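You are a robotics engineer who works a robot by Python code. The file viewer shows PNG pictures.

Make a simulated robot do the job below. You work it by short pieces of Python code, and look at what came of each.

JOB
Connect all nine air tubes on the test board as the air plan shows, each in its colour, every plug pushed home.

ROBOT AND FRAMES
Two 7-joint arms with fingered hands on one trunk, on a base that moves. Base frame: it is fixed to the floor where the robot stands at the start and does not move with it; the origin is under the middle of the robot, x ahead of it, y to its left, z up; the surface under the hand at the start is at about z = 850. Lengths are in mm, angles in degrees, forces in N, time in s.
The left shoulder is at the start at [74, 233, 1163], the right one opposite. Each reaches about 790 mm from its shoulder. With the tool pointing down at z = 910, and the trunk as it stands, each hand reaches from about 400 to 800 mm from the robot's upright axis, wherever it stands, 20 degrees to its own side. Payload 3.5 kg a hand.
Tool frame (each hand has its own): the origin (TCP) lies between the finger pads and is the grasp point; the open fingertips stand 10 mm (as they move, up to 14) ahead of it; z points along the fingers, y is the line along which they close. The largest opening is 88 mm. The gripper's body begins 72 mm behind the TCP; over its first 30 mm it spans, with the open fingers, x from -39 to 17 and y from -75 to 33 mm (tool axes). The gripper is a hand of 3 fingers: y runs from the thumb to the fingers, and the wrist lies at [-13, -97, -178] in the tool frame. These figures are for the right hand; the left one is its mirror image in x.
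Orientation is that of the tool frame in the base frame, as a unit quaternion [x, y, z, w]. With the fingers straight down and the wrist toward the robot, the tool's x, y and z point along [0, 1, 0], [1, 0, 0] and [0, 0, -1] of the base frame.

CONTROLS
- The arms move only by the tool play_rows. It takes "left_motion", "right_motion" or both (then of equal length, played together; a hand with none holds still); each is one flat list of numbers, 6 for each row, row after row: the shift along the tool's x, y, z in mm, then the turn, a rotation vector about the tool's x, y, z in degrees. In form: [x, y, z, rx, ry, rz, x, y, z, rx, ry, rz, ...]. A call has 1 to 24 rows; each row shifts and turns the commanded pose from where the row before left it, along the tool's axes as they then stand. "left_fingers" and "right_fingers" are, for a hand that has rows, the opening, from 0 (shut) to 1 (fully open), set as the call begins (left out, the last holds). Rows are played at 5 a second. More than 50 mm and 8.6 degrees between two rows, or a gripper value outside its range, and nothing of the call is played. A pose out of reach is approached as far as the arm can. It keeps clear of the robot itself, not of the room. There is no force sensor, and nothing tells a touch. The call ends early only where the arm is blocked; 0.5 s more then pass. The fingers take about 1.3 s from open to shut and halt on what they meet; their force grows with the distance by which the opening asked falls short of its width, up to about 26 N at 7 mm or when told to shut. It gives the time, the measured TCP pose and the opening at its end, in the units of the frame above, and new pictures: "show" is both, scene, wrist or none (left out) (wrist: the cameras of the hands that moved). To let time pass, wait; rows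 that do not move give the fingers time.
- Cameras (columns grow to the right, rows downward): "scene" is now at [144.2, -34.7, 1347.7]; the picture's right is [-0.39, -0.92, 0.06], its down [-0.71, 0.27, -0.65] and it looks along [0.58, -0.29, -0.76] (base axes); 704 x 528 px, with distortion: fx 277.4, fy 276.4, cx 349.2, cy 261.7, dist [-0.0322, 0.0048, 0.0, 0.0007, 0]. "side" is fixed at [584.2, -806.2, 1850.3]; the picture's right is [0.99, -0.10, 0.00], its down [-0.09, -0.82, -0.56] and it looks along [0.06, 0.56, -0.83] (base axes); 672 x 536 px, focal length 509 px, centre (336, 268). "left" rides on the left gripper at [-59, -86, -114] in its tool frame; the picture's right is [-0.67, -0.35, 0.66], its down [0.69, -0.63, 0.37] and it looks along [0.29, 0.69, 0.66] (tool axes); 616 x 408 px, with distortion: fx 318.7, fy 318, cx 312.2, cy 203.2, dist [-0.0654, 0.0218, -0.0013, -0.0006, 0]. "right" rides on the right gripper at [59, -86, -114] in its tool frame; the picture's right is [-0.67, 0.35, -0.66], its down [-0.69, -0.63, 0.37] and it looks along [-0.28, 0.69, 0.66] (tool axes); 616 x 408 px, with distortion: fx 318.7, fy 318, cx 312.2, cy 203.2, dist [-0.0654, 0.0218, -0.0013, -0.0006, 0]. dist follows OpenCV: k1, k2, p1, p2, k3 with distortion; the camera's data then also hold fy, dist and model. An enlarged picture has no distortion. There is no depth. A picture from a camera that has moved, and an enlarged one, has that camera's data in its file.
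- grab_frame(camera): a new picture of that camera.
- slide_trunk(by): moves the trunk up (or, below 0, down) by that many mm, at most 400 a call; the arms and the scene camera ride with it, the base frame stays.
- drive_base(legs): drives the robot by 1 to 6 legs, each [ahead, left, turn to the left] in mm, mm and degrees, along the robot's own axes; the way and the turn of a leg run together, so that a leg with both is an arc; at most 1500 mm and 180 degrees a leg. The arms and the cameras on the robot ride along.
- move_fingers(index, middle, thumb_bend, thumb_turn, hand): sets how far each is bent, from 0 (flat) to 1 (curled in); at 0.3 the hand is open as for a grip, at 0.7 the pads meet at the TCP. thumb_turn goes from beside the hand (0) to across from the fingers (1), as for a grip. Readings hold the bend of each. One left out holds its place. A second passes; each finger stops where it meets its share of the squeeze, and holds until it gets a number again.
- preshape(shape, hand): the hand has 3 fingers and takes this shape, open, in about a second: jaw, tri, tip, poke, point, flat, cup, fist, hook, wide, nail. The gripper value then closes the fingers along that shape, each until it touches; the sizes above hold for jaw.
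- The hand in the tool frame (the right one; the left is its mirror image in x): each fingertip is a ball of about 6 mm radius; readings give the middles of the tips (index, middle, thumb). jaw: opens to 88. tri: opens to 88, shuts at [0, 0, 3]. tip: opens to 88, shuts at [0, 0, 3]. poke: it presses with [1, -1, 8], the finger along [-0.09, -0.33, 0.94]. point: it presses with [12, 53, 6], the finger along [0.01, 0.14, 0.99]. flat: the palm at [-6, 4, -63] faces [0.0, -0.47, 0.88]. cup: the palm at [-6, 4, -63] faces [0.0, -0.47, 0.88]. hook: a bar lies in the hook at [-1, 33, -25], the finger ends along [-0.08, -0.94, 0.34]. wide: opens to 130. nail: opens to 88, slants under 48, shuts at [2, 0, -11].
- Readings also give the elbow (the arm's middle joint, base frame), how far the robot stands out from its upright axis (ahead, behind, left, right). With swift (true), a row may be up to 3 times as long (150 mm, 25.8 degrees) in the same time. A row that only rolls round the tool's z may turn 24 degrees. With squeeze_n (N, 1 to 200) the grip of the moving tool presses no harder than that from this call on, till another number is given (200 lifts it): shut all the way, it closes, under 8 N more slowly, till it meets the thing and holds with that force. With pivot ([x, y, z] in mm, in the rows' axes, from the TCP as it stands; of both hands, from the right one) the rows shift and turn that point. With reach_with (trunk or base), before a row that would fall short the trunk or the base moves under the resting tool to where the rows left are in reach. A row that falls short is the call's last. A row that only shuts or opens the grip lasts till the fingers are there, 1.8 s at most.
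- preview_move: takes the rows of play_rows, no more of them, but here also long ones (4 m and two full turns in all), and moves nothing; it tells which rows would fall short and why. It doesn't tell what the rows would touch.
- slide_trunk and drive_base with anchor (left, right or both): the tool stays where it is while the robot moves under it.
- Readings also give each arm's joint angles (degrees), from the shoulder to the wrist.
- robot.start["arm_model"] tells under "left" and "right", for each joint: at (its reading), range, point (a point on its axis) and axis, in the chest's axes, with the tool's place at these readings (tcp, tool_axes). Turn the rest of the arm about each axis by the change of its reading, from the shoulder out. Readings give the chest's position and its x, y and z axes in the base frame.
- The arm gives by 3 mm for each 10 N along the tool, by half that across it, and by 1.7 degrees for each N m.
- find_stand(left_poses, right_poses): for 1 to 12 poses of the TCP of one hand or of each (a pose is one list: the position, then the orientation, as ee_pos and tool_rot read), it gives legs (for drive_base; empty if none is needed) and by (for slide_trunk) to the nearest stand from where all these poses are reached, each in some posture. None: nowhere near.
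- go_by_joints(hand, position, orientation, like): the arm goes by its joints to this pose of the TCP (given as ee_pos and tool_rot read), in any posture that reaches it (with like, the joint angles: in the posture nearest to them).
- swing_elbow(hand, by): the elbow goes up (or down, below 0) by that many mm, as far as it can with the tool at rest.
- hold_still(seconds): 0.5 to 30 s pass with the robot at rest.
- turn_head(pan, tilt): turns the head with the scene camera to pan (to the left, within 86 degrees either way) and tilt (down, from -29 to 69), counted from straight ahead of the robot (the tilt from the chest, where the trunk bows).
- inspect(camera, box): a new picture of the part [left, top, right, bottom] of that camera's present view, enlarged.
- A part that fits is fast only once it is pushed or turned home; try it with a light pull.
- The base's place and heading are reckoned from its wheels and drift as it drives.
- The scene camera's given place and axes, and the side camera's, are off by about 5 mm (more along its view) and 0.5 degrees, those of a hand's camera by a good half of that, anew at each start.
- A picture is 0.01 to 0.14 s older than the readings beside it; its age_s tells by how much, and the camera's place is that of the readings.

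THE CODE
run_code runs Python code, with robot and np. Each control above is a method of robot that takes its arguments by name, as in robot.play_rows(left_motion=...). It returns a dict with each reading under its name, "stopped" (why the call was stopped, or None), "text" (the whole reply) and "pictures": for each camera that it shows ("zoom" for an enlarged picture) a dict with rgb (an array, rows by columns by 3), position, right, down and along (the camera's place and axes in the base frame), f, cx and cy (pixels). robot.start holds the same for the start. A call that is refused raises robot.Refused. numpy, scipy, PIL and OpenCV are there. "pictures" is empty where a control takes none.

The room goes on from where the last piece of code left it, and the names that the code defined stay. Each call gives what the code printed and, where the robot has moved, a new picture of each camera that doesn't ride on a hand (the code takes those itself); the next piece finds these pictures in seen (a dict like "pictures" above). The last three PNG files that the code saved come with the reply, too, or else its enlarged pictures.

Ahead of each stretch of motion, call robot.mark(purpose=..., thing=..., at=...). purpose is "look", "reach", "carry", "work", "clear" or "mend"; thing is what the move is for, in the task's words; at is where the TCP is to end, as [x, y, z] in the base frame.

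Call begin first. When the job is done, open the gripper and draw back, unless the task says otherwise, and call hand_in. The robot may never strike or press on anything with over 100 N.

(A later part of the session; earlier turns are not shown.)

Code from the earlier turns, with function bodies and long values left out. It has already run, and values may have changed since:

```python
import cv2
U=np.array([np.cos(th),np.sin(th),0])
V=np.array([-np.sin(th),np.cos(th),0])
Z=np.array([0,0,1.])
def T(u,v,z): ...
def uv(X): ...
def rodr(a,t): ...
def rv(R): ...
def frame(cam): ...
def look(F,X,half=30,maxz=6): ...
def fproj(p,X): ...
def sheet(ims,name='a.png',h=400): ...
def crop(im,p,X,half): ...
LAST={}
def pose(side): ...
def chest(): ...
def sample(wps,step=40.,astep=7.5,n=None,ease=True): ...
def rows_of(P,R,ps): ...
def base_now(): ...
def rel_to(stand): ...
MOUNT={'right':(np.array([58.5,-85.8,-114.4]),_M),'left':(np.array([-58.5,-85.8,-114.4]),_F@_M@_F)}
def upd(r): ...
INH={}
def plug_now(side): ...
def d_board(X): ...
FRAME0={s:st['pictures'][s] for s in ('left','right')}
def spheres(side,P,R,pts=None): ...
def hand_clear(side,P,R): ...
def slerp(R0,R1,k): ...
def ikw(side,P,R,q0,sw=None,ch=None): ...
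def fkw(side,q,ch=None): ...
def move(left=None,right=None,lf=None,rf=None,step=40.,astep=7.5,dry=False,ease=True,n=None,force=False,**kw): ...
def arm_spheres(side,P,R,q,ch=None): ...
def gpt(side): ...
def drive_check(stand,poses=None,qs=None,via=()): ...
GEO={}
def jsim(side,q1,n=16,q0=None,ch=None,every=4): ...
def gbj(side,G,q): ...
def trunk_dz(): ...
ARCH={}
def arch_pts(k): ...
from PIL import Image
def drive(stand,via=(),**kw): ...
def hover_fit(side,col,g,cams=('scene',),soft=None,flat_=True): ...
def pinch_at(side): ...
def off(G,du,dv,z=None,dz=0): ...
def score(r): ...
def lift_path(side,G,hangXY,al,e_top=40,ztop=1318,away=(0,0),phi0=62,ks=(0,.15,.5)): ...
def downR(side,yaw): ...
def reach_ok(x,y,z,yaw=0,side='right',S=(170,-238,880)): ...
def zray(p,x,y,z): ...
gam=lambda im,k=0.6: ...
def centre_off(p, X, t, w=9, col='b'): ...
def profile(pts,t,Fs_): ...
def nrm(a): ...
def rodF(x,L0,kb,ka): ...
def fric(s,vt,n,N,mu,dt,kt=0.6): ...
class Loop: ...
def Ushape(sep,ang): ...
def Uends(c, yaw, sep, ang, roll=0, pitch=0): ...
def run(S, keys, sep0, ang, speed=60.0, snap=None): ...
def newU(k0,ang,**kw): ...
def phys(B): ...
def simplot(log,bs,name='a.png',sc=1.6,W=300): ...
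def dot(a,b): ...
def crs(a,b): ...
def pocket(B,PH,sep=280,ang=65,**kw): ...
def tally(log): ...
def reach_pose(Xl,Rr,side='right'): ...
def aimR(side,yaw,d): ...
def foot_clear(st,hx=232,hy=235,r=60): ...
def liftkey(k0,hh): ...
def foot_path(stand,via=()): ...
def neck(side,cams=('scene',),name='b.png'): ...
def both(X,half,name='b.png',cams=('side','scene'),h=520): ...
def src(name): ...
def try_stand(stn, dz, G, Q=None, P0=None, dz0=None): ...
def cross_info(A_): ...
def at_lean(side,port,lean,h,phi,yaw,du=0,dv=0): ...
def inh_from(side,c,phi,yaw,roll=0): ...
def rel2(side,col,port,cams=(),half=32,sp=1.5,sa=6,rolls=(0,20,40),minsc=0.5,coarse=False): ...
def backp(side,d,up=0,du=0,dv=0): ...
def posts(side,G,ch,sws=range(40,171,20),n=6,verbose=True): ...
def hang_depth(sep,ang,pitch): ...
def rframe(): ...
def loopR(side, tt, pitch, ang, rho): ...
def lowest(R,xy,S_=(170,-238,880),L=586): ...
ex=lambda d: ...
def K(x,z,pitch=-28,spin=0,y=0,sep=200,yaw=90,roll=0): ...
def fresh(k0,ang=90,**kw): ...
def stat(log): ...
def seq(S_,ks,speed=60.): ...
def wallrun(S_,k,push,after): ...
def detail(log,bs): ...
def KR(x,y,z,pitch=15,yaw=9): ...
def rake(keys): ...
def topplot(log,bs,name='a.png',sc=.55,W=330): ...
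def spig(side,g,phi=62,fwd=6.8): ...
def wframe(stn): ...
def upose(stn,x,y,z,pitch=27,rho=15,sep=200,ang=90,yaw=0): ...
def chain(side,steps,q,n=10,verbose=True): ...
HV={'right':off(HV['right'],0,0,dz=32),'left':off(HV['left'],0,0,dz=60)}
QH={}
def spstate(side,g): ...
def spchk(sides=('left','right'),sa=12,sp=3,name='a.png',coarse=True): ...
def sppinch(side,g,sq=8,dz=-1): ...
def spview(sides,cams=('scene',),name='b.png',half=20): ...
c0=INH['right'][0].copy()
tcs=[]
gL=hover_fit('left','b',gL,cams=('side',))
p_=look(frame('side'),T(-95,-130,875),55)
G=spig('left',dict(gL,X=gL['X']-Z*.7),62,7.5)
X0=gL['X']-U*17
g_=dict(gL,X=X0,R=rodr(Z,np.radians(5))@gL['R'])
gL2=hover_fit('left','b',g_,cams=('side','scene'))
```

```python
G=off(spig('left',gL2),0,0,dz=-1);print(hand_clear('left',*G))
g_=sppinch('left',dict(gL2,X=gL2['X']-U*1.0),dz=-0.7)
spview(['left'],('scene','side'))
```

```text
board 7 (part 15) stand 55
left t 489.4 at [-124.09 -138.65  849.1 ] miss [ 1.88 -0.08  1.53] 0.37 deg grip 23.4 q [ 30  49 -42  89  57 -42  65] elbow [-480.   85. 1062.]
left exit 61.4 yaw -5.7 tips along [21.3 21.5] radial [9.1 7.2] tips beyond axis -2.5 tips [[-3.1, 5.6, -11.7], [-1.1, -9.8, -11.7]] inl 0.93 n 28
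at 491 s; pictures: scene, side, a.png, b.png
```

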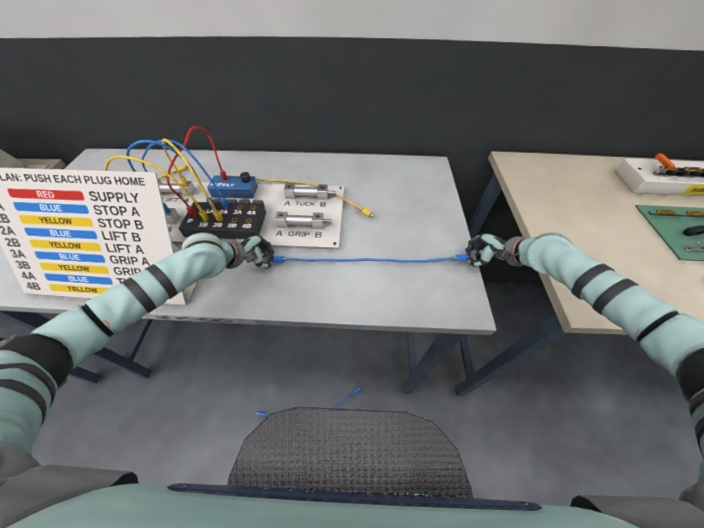

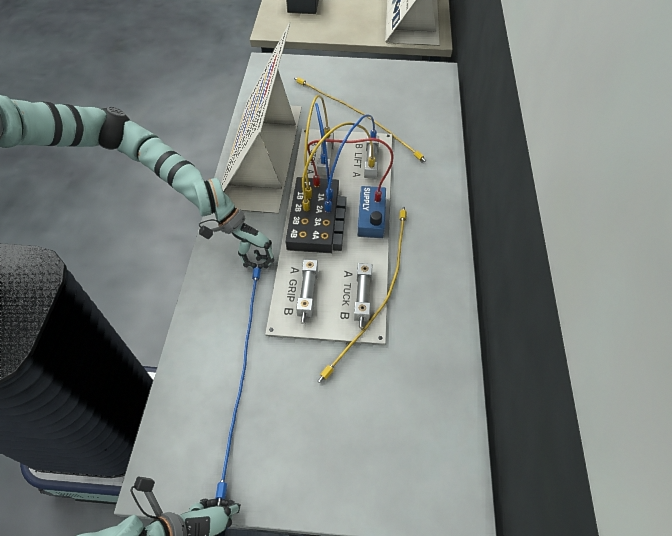

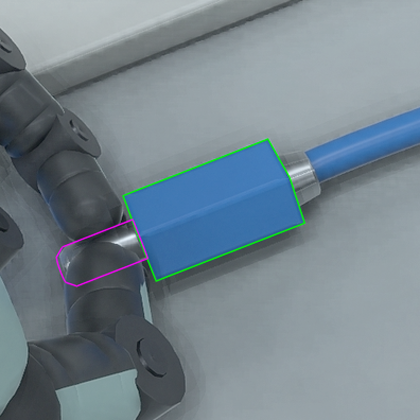

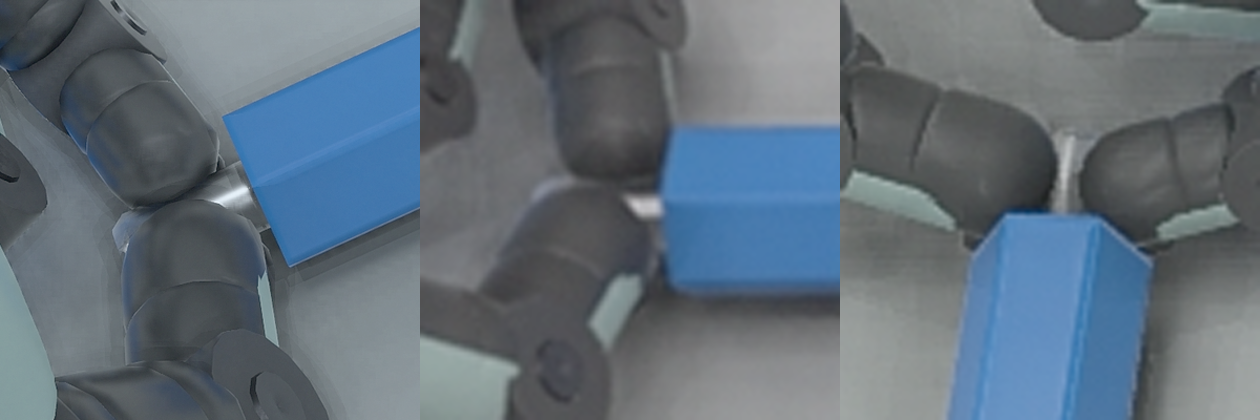

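```python
def spover(sides=('left','right'),name='a.png'):
    ims=[]
    for s_ in sides:
        X,Rp=plug_now(s_);Xc=X+Rp[:,2]*19;p=look(frame(s_),Xc,17);im=gam(p['rgb'],.5).copy();P,R=pose(s_)
        for t in np.array(LAST[s_+'_fingertips'])[::2]:
            Xt=P+R@t;c=fproj(p,Xt);r=6*p['f']/((Xt-p['position'])@p['along']);cv2.circle(im,tuple(int(v_) for v_ in c),int(r),(255,255,0),1);cv2.circle(im,tuple(int(v_) for v_ in c),2,(255,255,0),-1)
        a_,b_=fproj(p,X+Rp[:,2]*13),fproj(p,X+Rp[:,2]*27.4);cv2.line(im,tuple(int(v_) for v_ in a_),tuple(int(v_) for v_ in b_),(255,0,0),1)
        ims.append(crop(im,p,Xc,17))
    sheet(ims,name,560)
spover()
```

```text
at 491 s; pictures: a.png
```

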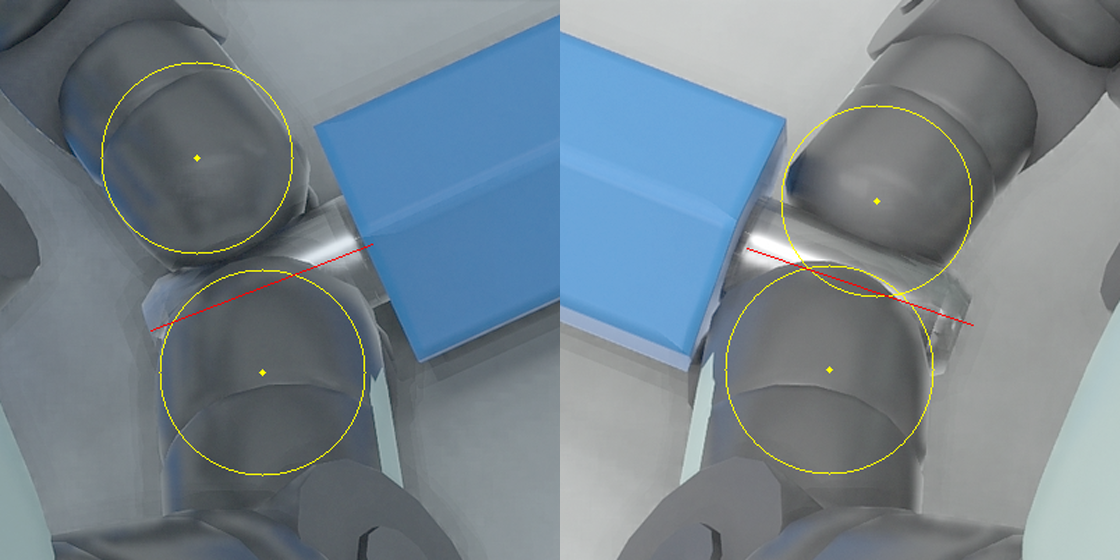

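```python
X,Rp=plug_now('left');P,R=pose('left')
d=-Z*3.4-V*1.2
upd(robot.play_rows(left_motion=[0]*6,left_fingers=0.15))
upd(robot.play_rows(left_motion=[float(v_) for v_ in np.r_[R.T@d,0,0,0]]))
upd(robot.play_rows(left_motion=[0]*6,left_fingers=0,squeeze_n=8));print(uv(pose('left')[0]))
P,R=pose('left');INH['left']=(R.T@(X-P),R.T@Rp);spchk(('left',),name='b.png');spover()
```

```text
[-123.83 -139.73  845.9 ]
left exit 61.0 yaw -4.7 tips along [19.9 19.5] radial [8.1 8. ] tips beyond axis 0.9 tips [[-2.9, 6.5, -10.7], [-1.8, -9.5, -10.8]] inl 0.74 n 34
at 494 s; pictures: scene, side, b.png, a.png
```

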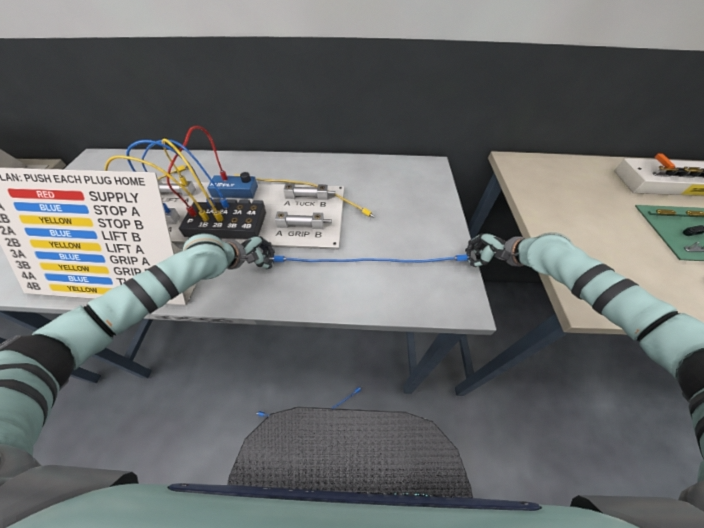

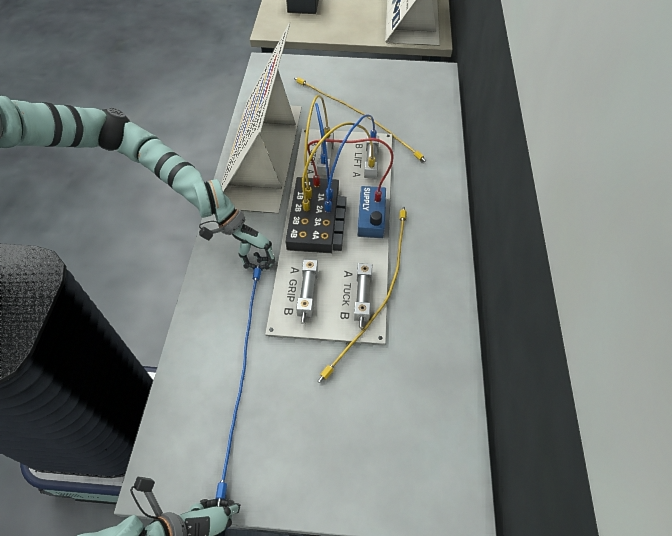

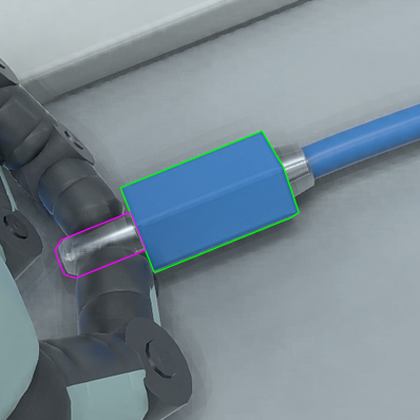

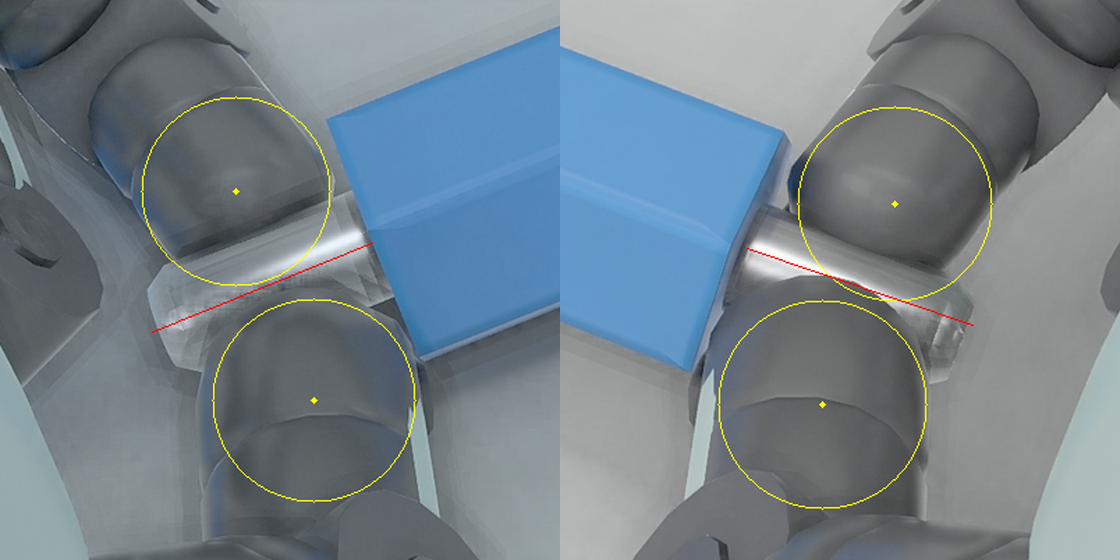

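```python
TT={s_:np.array(ex(60)) for s_ in ('left','right')};TT0=dict(TT)
gsep=lambda a_:76*np.cos(np.radians(a_))+440*np.interp(a_,[0,15,30,45,60,75,90,105],[1,.983,.932,.85,.741,.607,.457,.3])
def form_path(G0,G1,fs=(0.08,0.25,0.45,0.65,0.85,1.),zs=(0.14,0.36,0.6,0.8,0.94,1.)):
    p0={s_:G0[s_][0]+G0[s_][1]@gpt(s_) for s_ in G0};p1={s_:G1[s_][0]+G1[s_][1]@gpt(s_) for s_ in G0};c0=(p0['left']+p0['right'])/2;c1=(p1['left']+p1['right'])/2;d0=p0['left']-p0['right'];d1=p1['left']-p1['right'];W={s_:[] for s_ in G0}
    for f,kz in zip(fs,zs):
        Rs={s_:slerp(G0[s_][1],G1[s_][1],f) for s_ in G0};d=d0/np.linalg.norm(d0)*(1-kz)+d1/np.linalg.norm(d1)*kz;d/=np.linalg.norm(d)
        an=np.mean([np.degrees(np.arccos((Rs[s_]@(TT0[s_]*[sg,1,1]))@d*sg)) for s_,sg in (('left',-1),('right',1))]);sep=gsep(an)-16*(1-f) if f<1 else np.linalg.norm(d1);c=c0+(c1-c0)*[f,f,kz];print('f %.2f ang %.0f sep %.0f'%(f,an,sep),end='; ')
        for s_,sg in (('left',1),('right',-1)): W[s_].append((c+d*sg*sep/2-Rs[s_]@gpt(s_),Rs[s_]))
    return W
st=base_now();G1=upose(st,545,-10,1120,pitch=27,rho=20,sep=210)
W=form_path({s_:pose(s_) for s_ in G1},G1);print(np.linalg.norm(pinch_at('left')-pinch_at('right')))
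PS=move(left=W['left'],right=W['right'],dry=True,step=24,astep=6)
```

```text
f 0.08 ang 8 sep 497; f 0.25 ang 23 sep 479; f 0.45 ang 41 sep 433; f 0.65 ang 59 sep 363; f 0.85 ang 77 sep 273; f 1.00 ang 90 sep 210; 513.4266279393397
sim left rows 19 stand 57 table 8 board 10 lim 39 body 238 err 0.3 dq 4 (part 15) q [ 77.  49. -57. 102.  84. -80.   7.] sw 81
sim right rows 19 stand 462 table 22 board 284 lim 40 body 243 err 0.2 dq 4 (part 15) q [ 74.  52. -54. 104.  85. -80.   4.] sw 80
arms apart 109
at 494 s; pictures: none, as the robot has not moved
```

```python
robot.mark(purpose='mend',thing='spare blue tube, bent to a loop to fetch the fallen tube',at=G1['right'][0].tolist())
move(left=W['left'],right=W['right'],step=24,astep=6)
spchk(name='b.png');spover()
```

```text
left t 498.1 at [-103.15 -267.69 1111.9 ] miss [ 0.1  -0.64 -1.42] 0.29 deg grip 3.8 q [ 77  49 -57 103  84 -81   8] elbow [-345.   21. 1232.]
right t 498.1 at [-103.01 -476.16 1115.8 ] miss [0.08 1.29 2.48] 0.49 deg grip 1.9 q [ 74  53 -54 105  85 -80   5] elbow [-355. -761. 1228.]
left exit 51.5 yaw -5.4 tips along [19.3 20.3] radial [6.1 9.2] tips beyond axis 0.1 tips [[-2.7, 5.9, -9.5], [-1.8, -9.1, -12.3]] inl 0.77 n 39
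right exit 47.5 yaw 2.0 tips along [20.  21.5] radial [8. 8.] tips beyond axis -1.9 tips [[3.0, 6.1, -10.1], [3.1, -9.4, -11.7]] inl 0.89 n 38
at 498 s; pictures: scene, side, b.png, a.png
```

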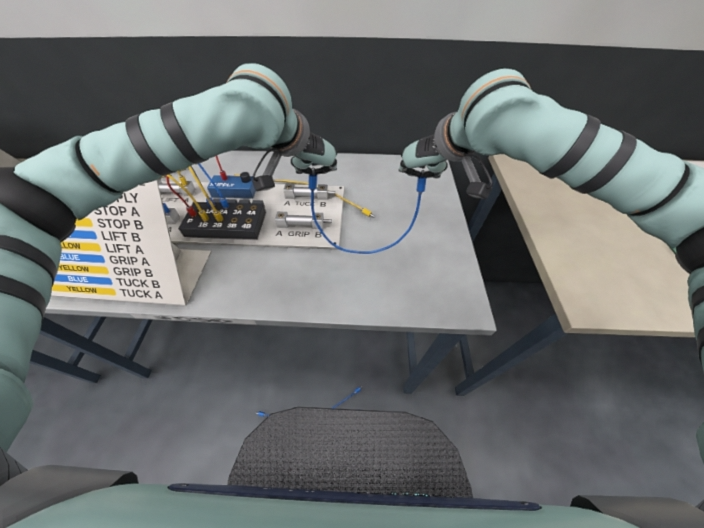

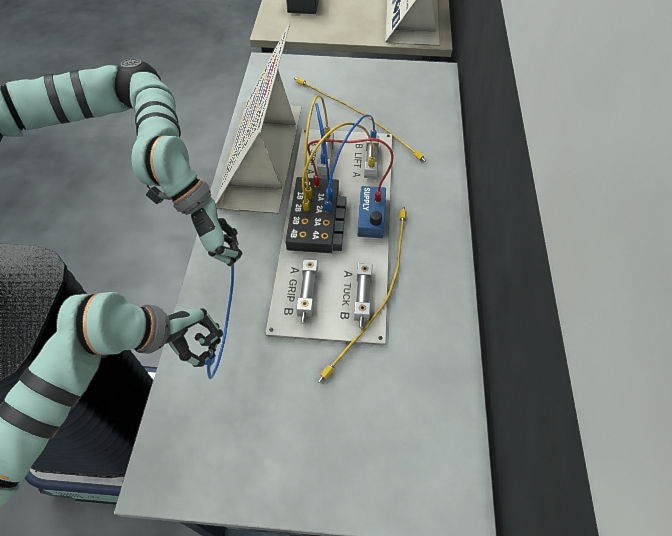

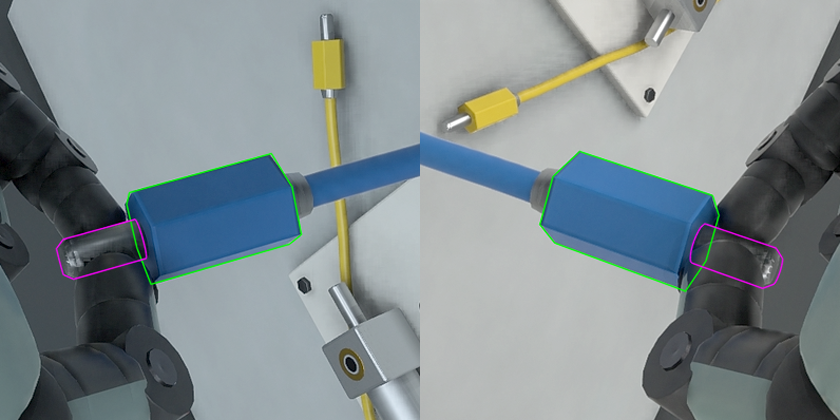

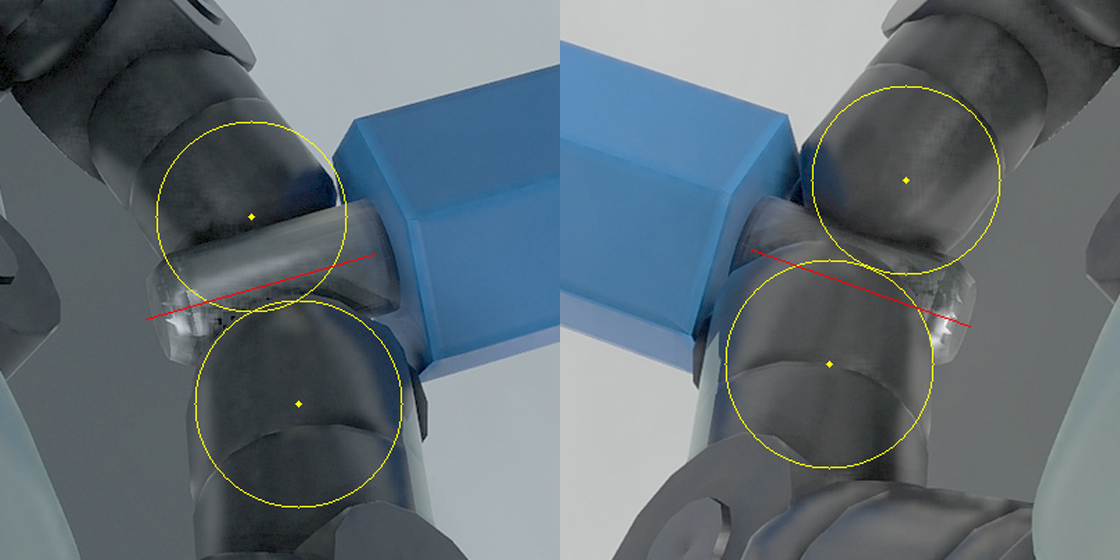

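```python
def snap(side,half=17):
    P,R=pose(side);Xc=P+R@(gpt(side)+[4*(1 if side=='right' else -1),0,3]);p=look(frame(side),Xc,half);return p,Xc
def rawzoom(side,w=46):
    m,Rm=MOUNT[side];F=FRAME0[side];d=(gpt(side)+[5*(1 if side=='right' else -1),0,4]-m)@Rm;cx,cy=F['cx']+F['f']*d[0]/d[2],F['cy']+F['f']*d[1]/d[2]
    r=robot.inspect(camera=side,box=[int(cx-w*1.5),int(cy-w),int(cx+w*1.5),int(cy+w)]);return np.asarray(r['pictures']['zoom']['rgb'])
A0={s_:rawzoom(s_) for s_ in ('left','right')}
upd(robot.hold_still(seconds=4))
A1={s_:rawzoom(s_) for s_ in ('left','right')}
Image.fromarray(np.vstack([np.hstack([gam(A[s_],.5) for s_ in A]) for A in (A0,A1)])).save('a.png')
spchk(name='b.png');print(LAST['left_grip_width'],LAST['right_grip_width'])
```

```text
left exit 46.3 yaw 2.3 tips along [19.3 21. ] radial [8.1 8. ] tips beyond axis 1.7 tips [[-2.5, 5.6, -10.4], [-3.0, -10.1, -12.6]] inl 0.91 n 34
right exit 48.1 yaw 0.5 tips along [20.4 21.1] radial [7.7 7.5] tips beyond axis -1.7 tips [[3.0, 6.1, -10.1], [2.9, -8.8, -10.7]] inl 0.82 n 38
4.3 1.8
at 502 s; pictures: scene, side, a.png, b.png
```

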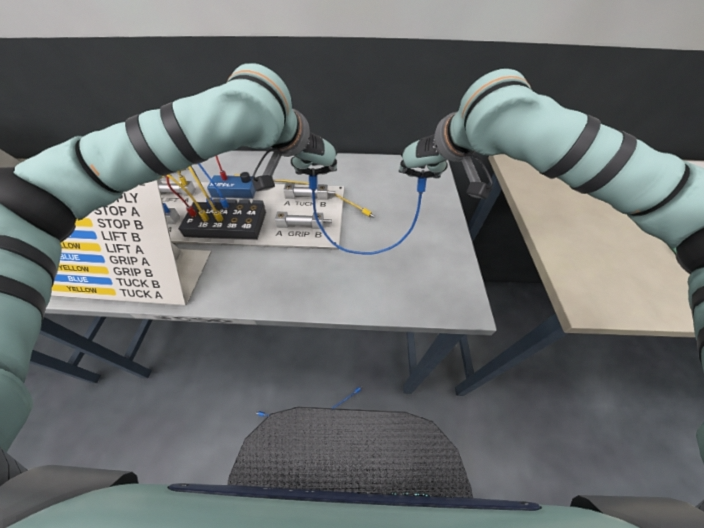

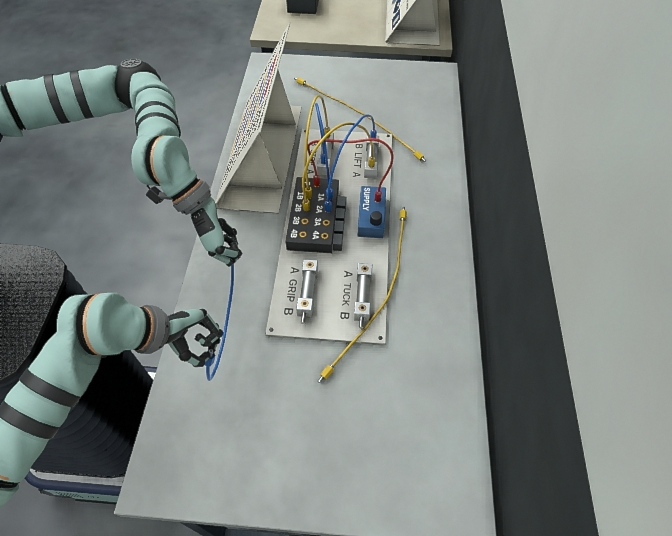

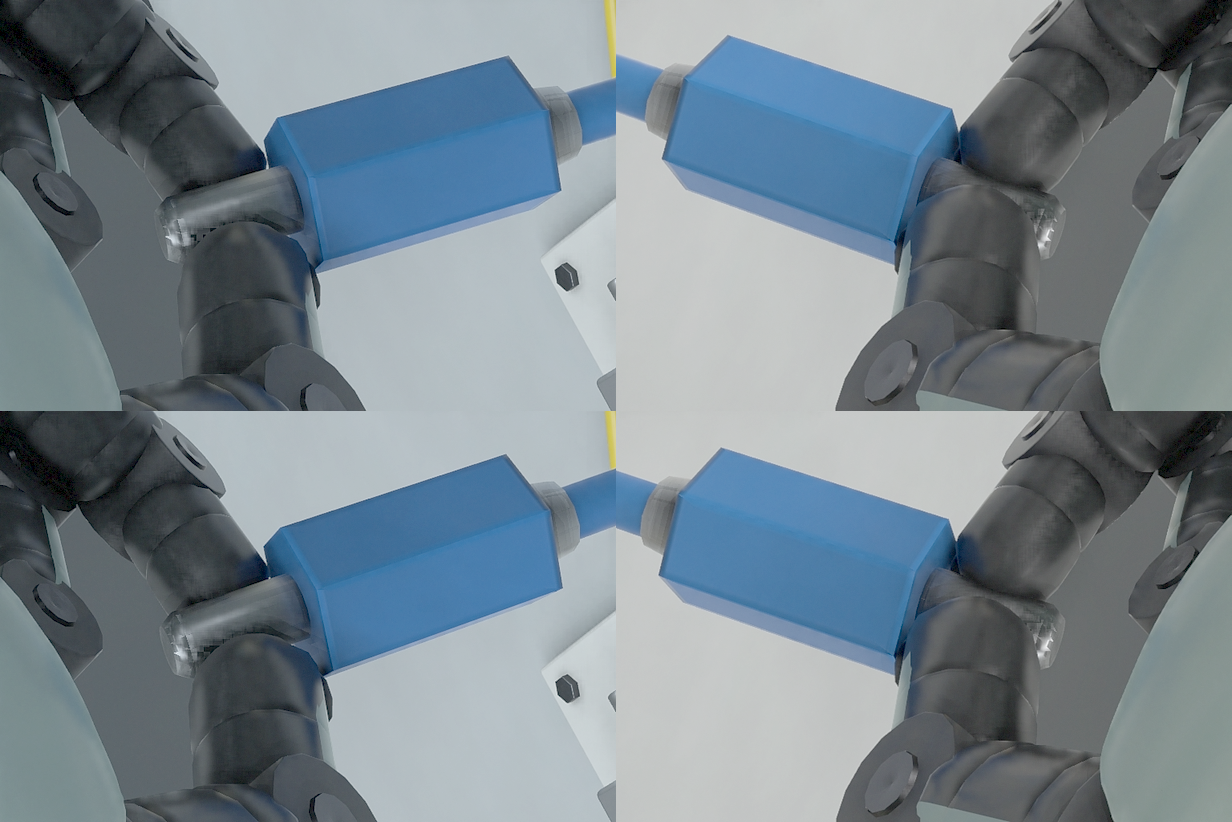

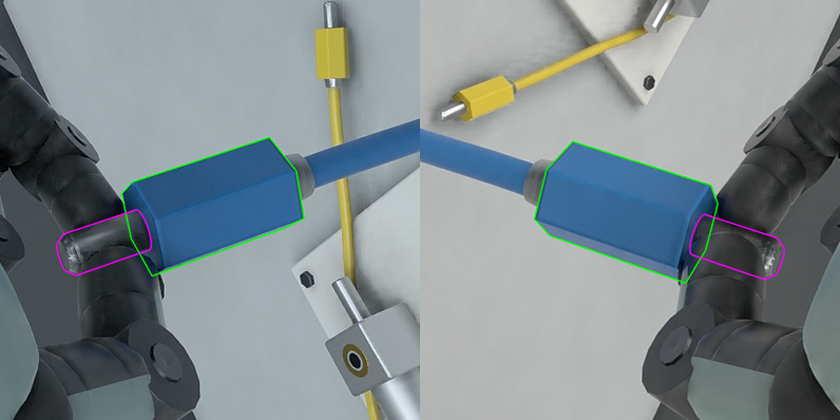

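```python
AA=[A1]
for i in range(2):
    upd(robot.hold_still(seconds=5));AA.append({s_:rawzoom(s_) for s_ in ('left','right')});spchk(name='b.png');print(LAST['left_grip_width'],LAST['right_grip_width'],LAST['left_bend'],LAST['right_bend'])
Image.fromarray(np.vstack([np.hstack([gam(A[s_],.5) for s_ in A]) for A in AA])).save('a.png')
```

```text
left exit 46.5 yaw 1.5 tips along [19.  21.4] radial [6.7 9.1] tips beyond axis -0.0 tips [[-3.8, 5.7, -10.5], [-3.0, -10.1, -12.6]] inl 0.84 n 32
right exit 47.9 yaw 0.5 tips along [20.5 21.1] radial [7.8 7.5] tips beyond axis -1.7 tips [[3.0, 6.1, -10.1], [2.9, -8.8, -10.7]] inl 0.82 n 38
3.3 1.8 [0.75, 0.98, 0.5, 1.0] [0.75, 0.98, 0.5, 1.0]
left exit 46.3 yaw -0.6 tips along [18.6 20.9] radial [7.3 7.8] tips beyond axis 1.0 tips [[-3.8, 5.7, -10.5], [-1.8, -9.2, -11.9]] inl 0.94 n 33
right exit 48.8 yaw -0.8 tips along [20.2 22. ] radial [6.8 8.9] tips beyond axis -2.3 tips [[3.1, 4.8, -10.0], [1.5, -10.2, -11.2]] inl 0.82 n 38
3.0 2.1 [0.75, 0.98, 0.5, 1.0] [0.75, 0.98, 0.5, 1.0]
at 512 s; pictures: scene, side, b.png, a.png
```

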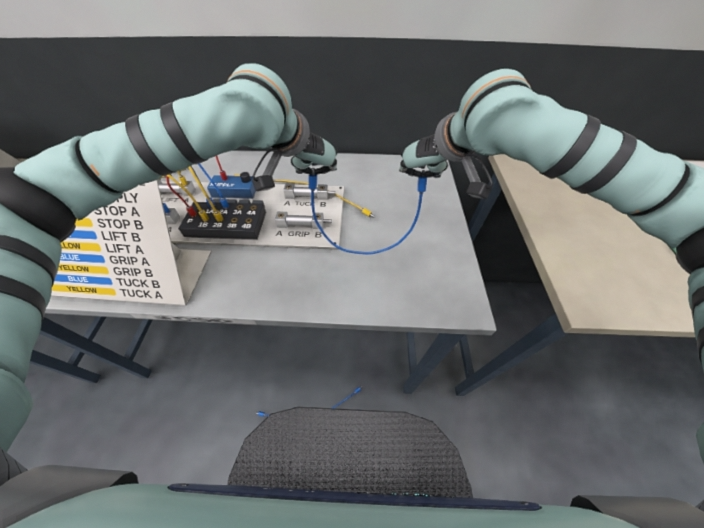

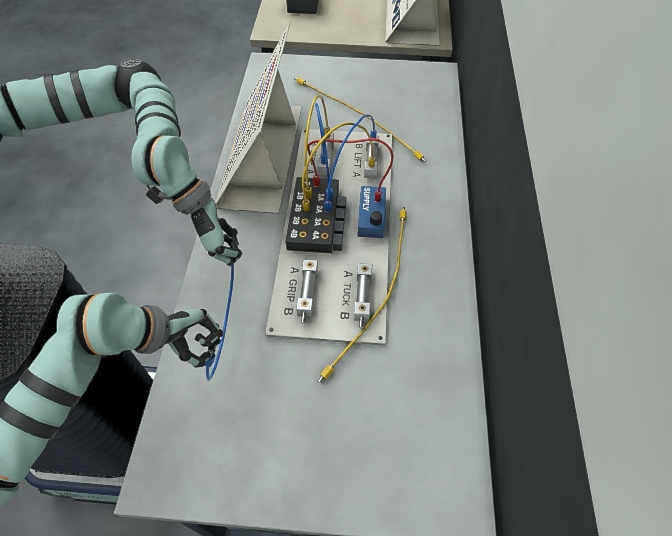

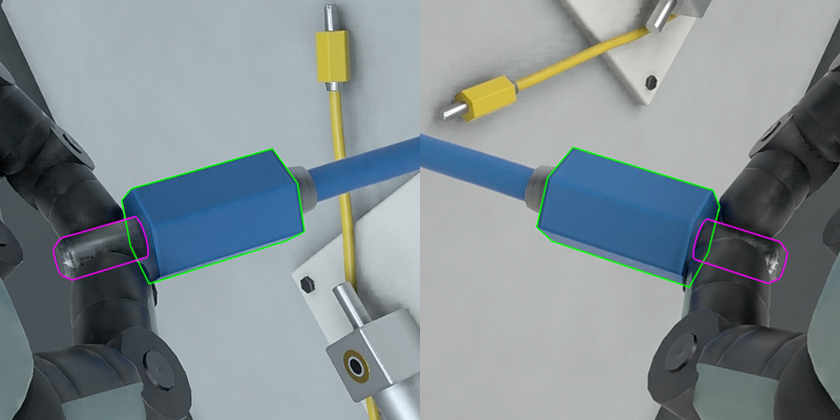

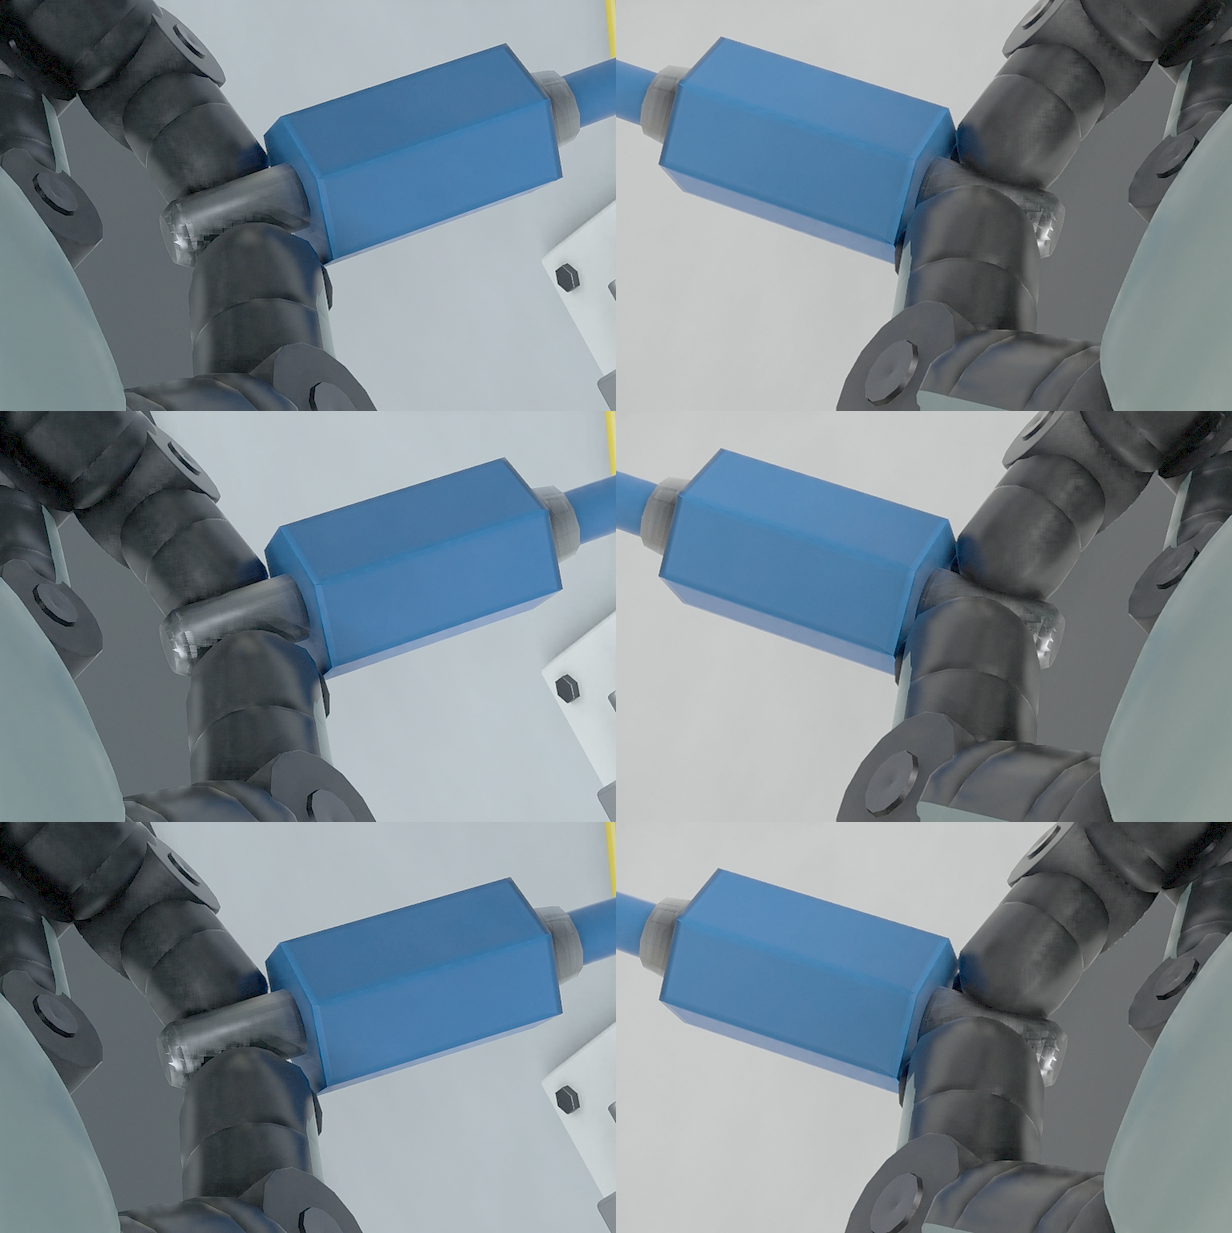

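```python
TT={s_:np.array(ex(47)) for s_ in ('left','right')}
def upose(stn,x,y,z,pitch=27,rho=15,sep=200,ang=90,yaw=0,tt=47):
    o_,Rb_=wframe(stn);out={};Q=rodr(Z,np.radians(yaw))
    for s_,sg in (('left',1),('right',-1)):
        R=Rb_@Q@loopR(s_,ex(tt),pitch,ang,rho);out[s_]=(o_+Rb_@(np.array([x,y,z])+Q@[0,sg*sep/2,0])-R@gpt(s_),R)
    return out
strk=np.array([-850.,55,0]);via=[(-830,-290,0)];print(foot_path(strk,via));drive_check(strk,via=via)
Rw,tw=rel_to(strk)
for s_ in ('left','right'):
    C=(Rw@pose(s_)[0]+tw,Rw@pose(s_)[1]);u_=lambda *a,**k:upose(strk,*a,**k)[s_]
    steps=[(C,strk,90,80),(u_(480,0,780,pitch=5,rho=15),strk,90,70),(u_(480,0,470,pitch=5,rho=15),strk,-221,None),(u_(485,0,235,pitch=0,rho=15),strk,-221,None),(u_(410,0,190,pitch=0,rho=15),strk,-221,None)]
    chain(s_,steps,LAST[s_+'_joint angles'],16)
print(LAST['stands out'],LAST['head pan, tilt'])
```

```text
[42, 200]
drive [[-175.0, 74.0, -0.0], [-20.0, 345.0, 0.0]] stand/board/lowest {'left': (147, 236, 1111), 'right': (167, 284, 1115)}
  left [34, 35, -66, 87, 9, -33, 7] lim 38 err 0.0 dq 6 stand 70 sw 70
  left [35, 44, -55, 114, 8, -51, 9] lim 30 err 0.2 dq 2 stand 106 sw 67
  left [28, -5, 3, 37, -67, 23, -27] lim 18 err 0.3 dq 15 stand 295 sw -5
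  left [36, -6, 34, 8, -70, 45, -67] lim 5 err 5.6 dq 8 stand 361 sw 145
  right [34, 35, -66, 86, 9, -33, 7] lim 37 err 0.0 dq 6 stand 89 sw 70
  right [35, 44, -56, 114, 7, -51, 9] lim 30 err 0.2 dq 2 stand 118 sw 67
  right [29, -5, 4, 37, -67, 24, -28] lim 18 err 0.2 dq 15 stand 322 sw -6
  right [39, -4, 40, 2, -71, 47, -73] lim 0 err 6.3 dq 11 stand 399 sw 141
[569.0, 252.0, 448.0, 472.0] [3.1, 50.0]
at 512 s; pictures: none, as the robot has not moved
```

```python
F=frame('side');im=np.asarray(F['rgb']).copy()
for u_ in (-700,-900,-1100,-1300):
    for v_ in (-600,-300,0,300,600):
        c=fproj(F,T(u_,v_,0));cv2.circle(im,(int(c[0]),int(c[1])),3,(255,0,0),-1);cv2.putText(im,'%d'%(u_/100),(int(c[0])+3,int(c[1])),0,.35,(255,255,0))
Image.fromarray(im).save('a.png')
```

```text
at 512 s; pictures: a.png
```

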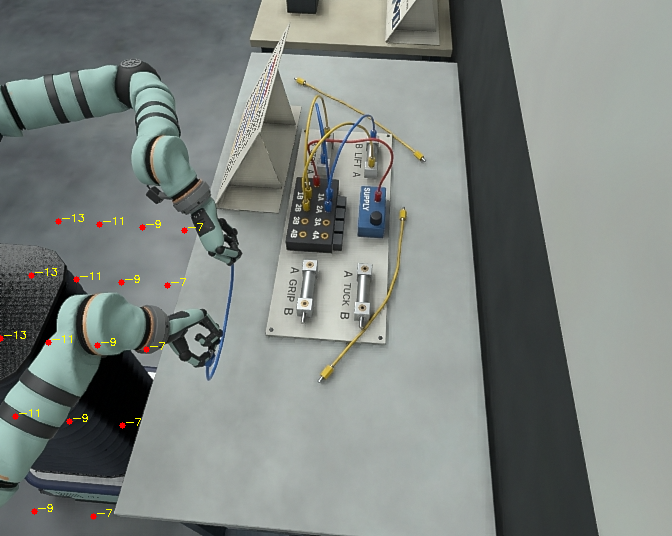

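```python
robot.mark(purpose='mend',thing='fallen blue tube on the floor',at=upose(strk,485,0,235,pitch=0)['right'][0].tolist())
drive(strk,via=via)
spchk(name='b.png')
p_=look(frame('side'),T(-800,50,150),330);Image.fromarray(gam(p_['rgb'],.7)).save('a.png')
```

```text
t 516.7 base [-855.56   62.76    0.52] L [-304.09  161.53 1112.6 ] R [-303.94  -48.35 1114.1 ]
left exit 46.3 yaw -0.5 tips along [18.6 20.9] radial [7.4 7.7] tips beyond axis 1.0 tips [[-3.8, 5.7, -10.5], [-1.8, -9.2, -11.9]] inl 0.88 n 32
right exit 47.7 yaw -0.4 tips along [19.6 21.5] radial [7.4 7.8] tips beyond axis -1.1 tips [[3.1, 4.8, -10.0], [1.5, -10.2, -11.2]] inl 0.86 n 37
at 517 s; pictures: scene, side, b.png, a.png
```

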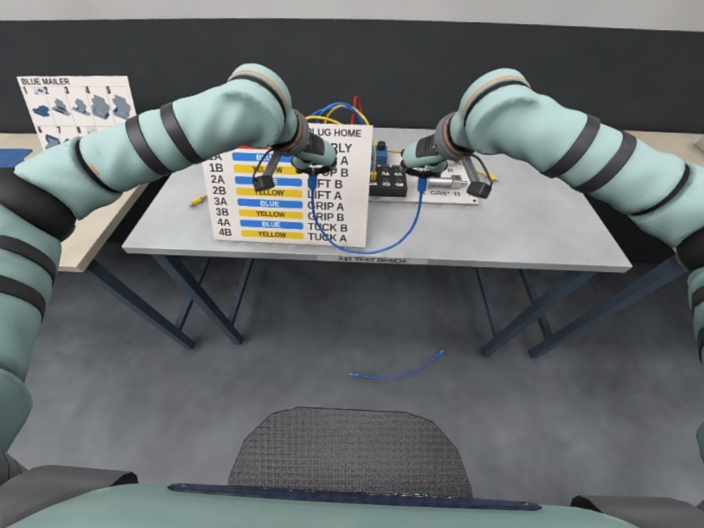

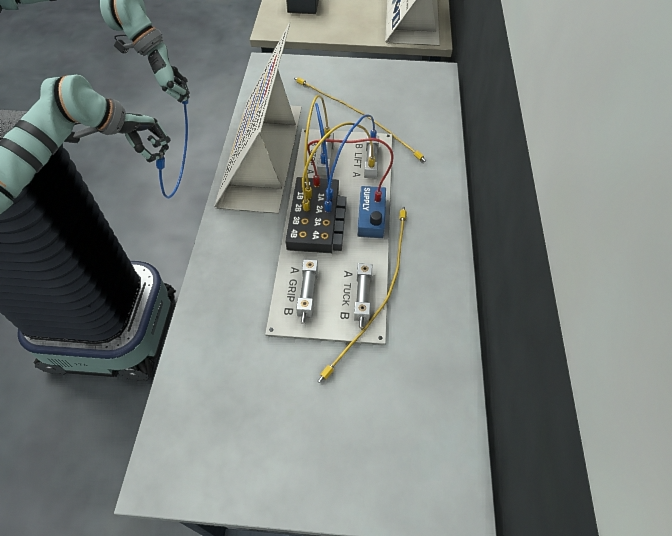

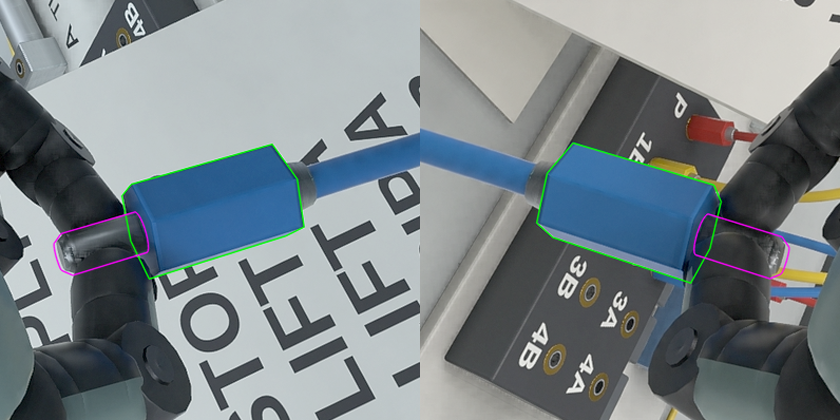

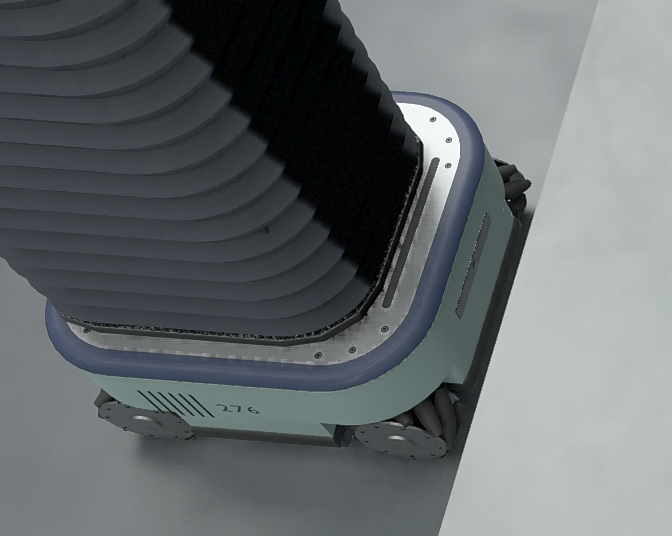

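```python
st=base_now()
def U2(*a,**k): return upose(base_now(),*a,**k)
def mv(keys,step=30,astep=6,dry=False,prev=True,**kw):
    W={s_:[G[s_] for G in keys] for s_ in ('left','right')};N=max(len(sample([pose(s_)]+W[s_],step,astep)) for s_ in W);PS={s_:sample([pose(s_)]+W[s_],step,astep,N) for s_ in W};RW={s_:rows_of(*pose(s_),PS[s_]) for s_ in W}
    assert N<=24,N
    t=robot.preview_move(left_motion=RW['left'],right_motion=RW['right'])['text'];print(N,'rows; preview:',t[:400])
    if dry: return t
    r=upd(robot.play_rows(left_motion=RW['left'],right_motion=RW['right'],**kw))
    for s_ in W: print(s_,'t',LAST['time_s'],'pinch',relp(s_),'miss',(pose(s_)[0]-PS[s_][-1][0]).round(1),'%.1f deg'%np.degrees(np.linalg.norm(rv(pose(s_)[1].T@PS[s_][-1][1]))),'grip',LAST[s_+'_grip_width'],'q',np.round(LAST[s_+'_joint angles']).astype(int))
    return r
def torel(X): o_,Rb_=wframe(base_now());return (np.asarray(X)-o_)@Rb_
def fromrel(x): o_,Rb_=wframe(base_now());return o_+Rb_@np.array(x,float)
def relp(s_): P,R=pose(s_);return torel(P+R@gpt(s_)).round(1)
print(relp('left'),relp('right'))
t_=mv([U2(490,-5,1020,pitch=12,rho=18),U2(470,-5,900,pitch=9,rho=16),U2(470,-5,760,pitch=6,rho=15)],dry=True)
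```

```text
[ 545.4   93.6 1119.3] [ 543.6 -115.9 1120.8]
14 rows; preview: every row is in reach
left fingertips at the last pose, as now bent (base frame): [[285.0, 222.0, 759.0], [268.0, 227.0, 793.0], [283.0, 237.0, 762.0]]
right fingertips at the last pose, as now bent (base frame): [[261.0, 42.0, 760.0], [244.0, 42.0, 793.0], [256.0, 28.0, 761.0]]
at 517 s; pictures: scene, side
```

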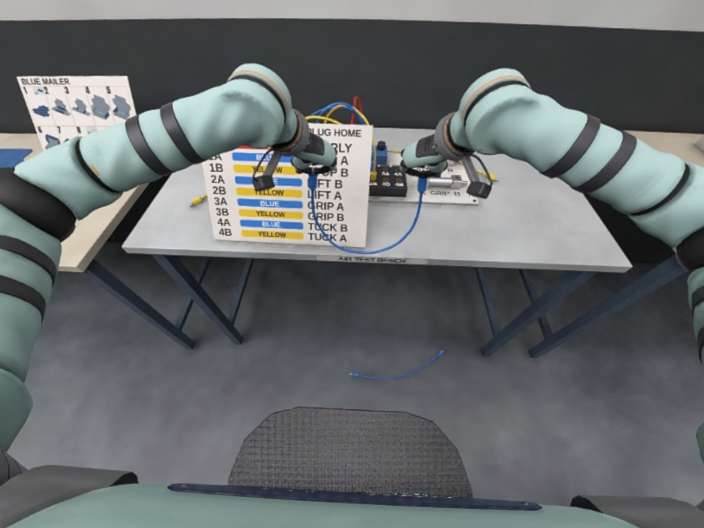

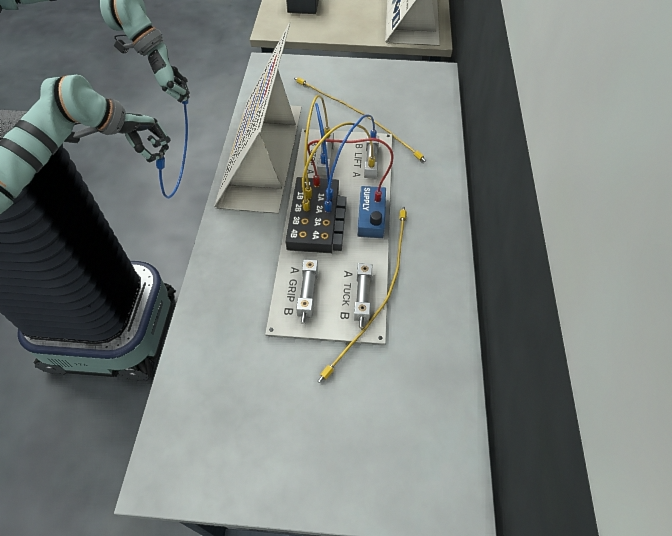

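```python
mv([U2(490,-5,1020,pitch=12,rho=18),U2(470,-5,900,pitch=9,rho=16),U2(470,-5,760,pitch=6,rho=15)])
print(LAST['trunk travel left (down, up)'])
upd(robot.slide_trunk(by=-LAST['trunk travel left (down, up)'][0]));print(trunk_dz(),relp('left'),relp('right'),LAST['left_joint angles'],LAST['right_joint angles'],LAST['stands out'])
pc,Rc=chest();print(torel(pc),np.degrees(np.arcsin(-Rc[2,0])),torel(pc+Rc@GEO['right']['S']),torel(pc+Rc@GEO['left']['S']))
spchk(name='b.png')
```

```text
14 rows; preview: every row is in reach
left fingertips at the last pose, as now bent (base frame): [[285.0, 222.0, 759.0], [268.0, 227.0, 793.0], [283.0, 237.0, 762.0]]
right fingertips at the last pose, as now bent (base frame): [[261.0, 42.0, 760.0], [244.0, 42.0, 793.0], [256.0, 28.0, 761.0]]
left t 520.6 pinch [470.1  92.8 759.3] miss [-0.2 -2.2 -0.7] 0.1 deg grip 2.0 q [ 32  33 -65  87   9 -34   6]
right t 520.6 pinch [ 471.7 -103.9  760.6] miss [1.9 0.9 0.6] 0.0 deg grip 0.2 q [ 30  35 -62  87  10 -32   2]
[-311.0, 144.0]
231.0 [469.7  95.  901.6] [ 471.  -103.7  903.6] [27.6, 29.3, -59.8, 82.0, 13.4, -31.3, -5.5] [27.0, 31.3, -59.1, 82.8, 15.4, -30.3, -7.5] [490.0, 254.0, 428.0, 439.0]
[ -29.43    2.03 1377.4 ] 0.1088620465735881 [  25.26 -234.77 1388.17] [  26.46  236.04 1400.62]
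left exit 45.2 yaw -2.6 tips along [19.5 20.4] radial [7.2 8.8] tips beyond axis 3.4 tips [[-2.9, 4.7, -9.3], [-2.7, -9.6, -11.4]] inl 0.93 n 40
right exit 48.9 yaw -2.5 tips along [20.9 21.7] radial [ 8.  10.3] tips beyond axis -6.3 tips [[3.5, 3.9, -10.9], [2.3, -9.1, -11.6]] inl 0.90 n 31
at 523 s; pictures: scene, side, b.png
```

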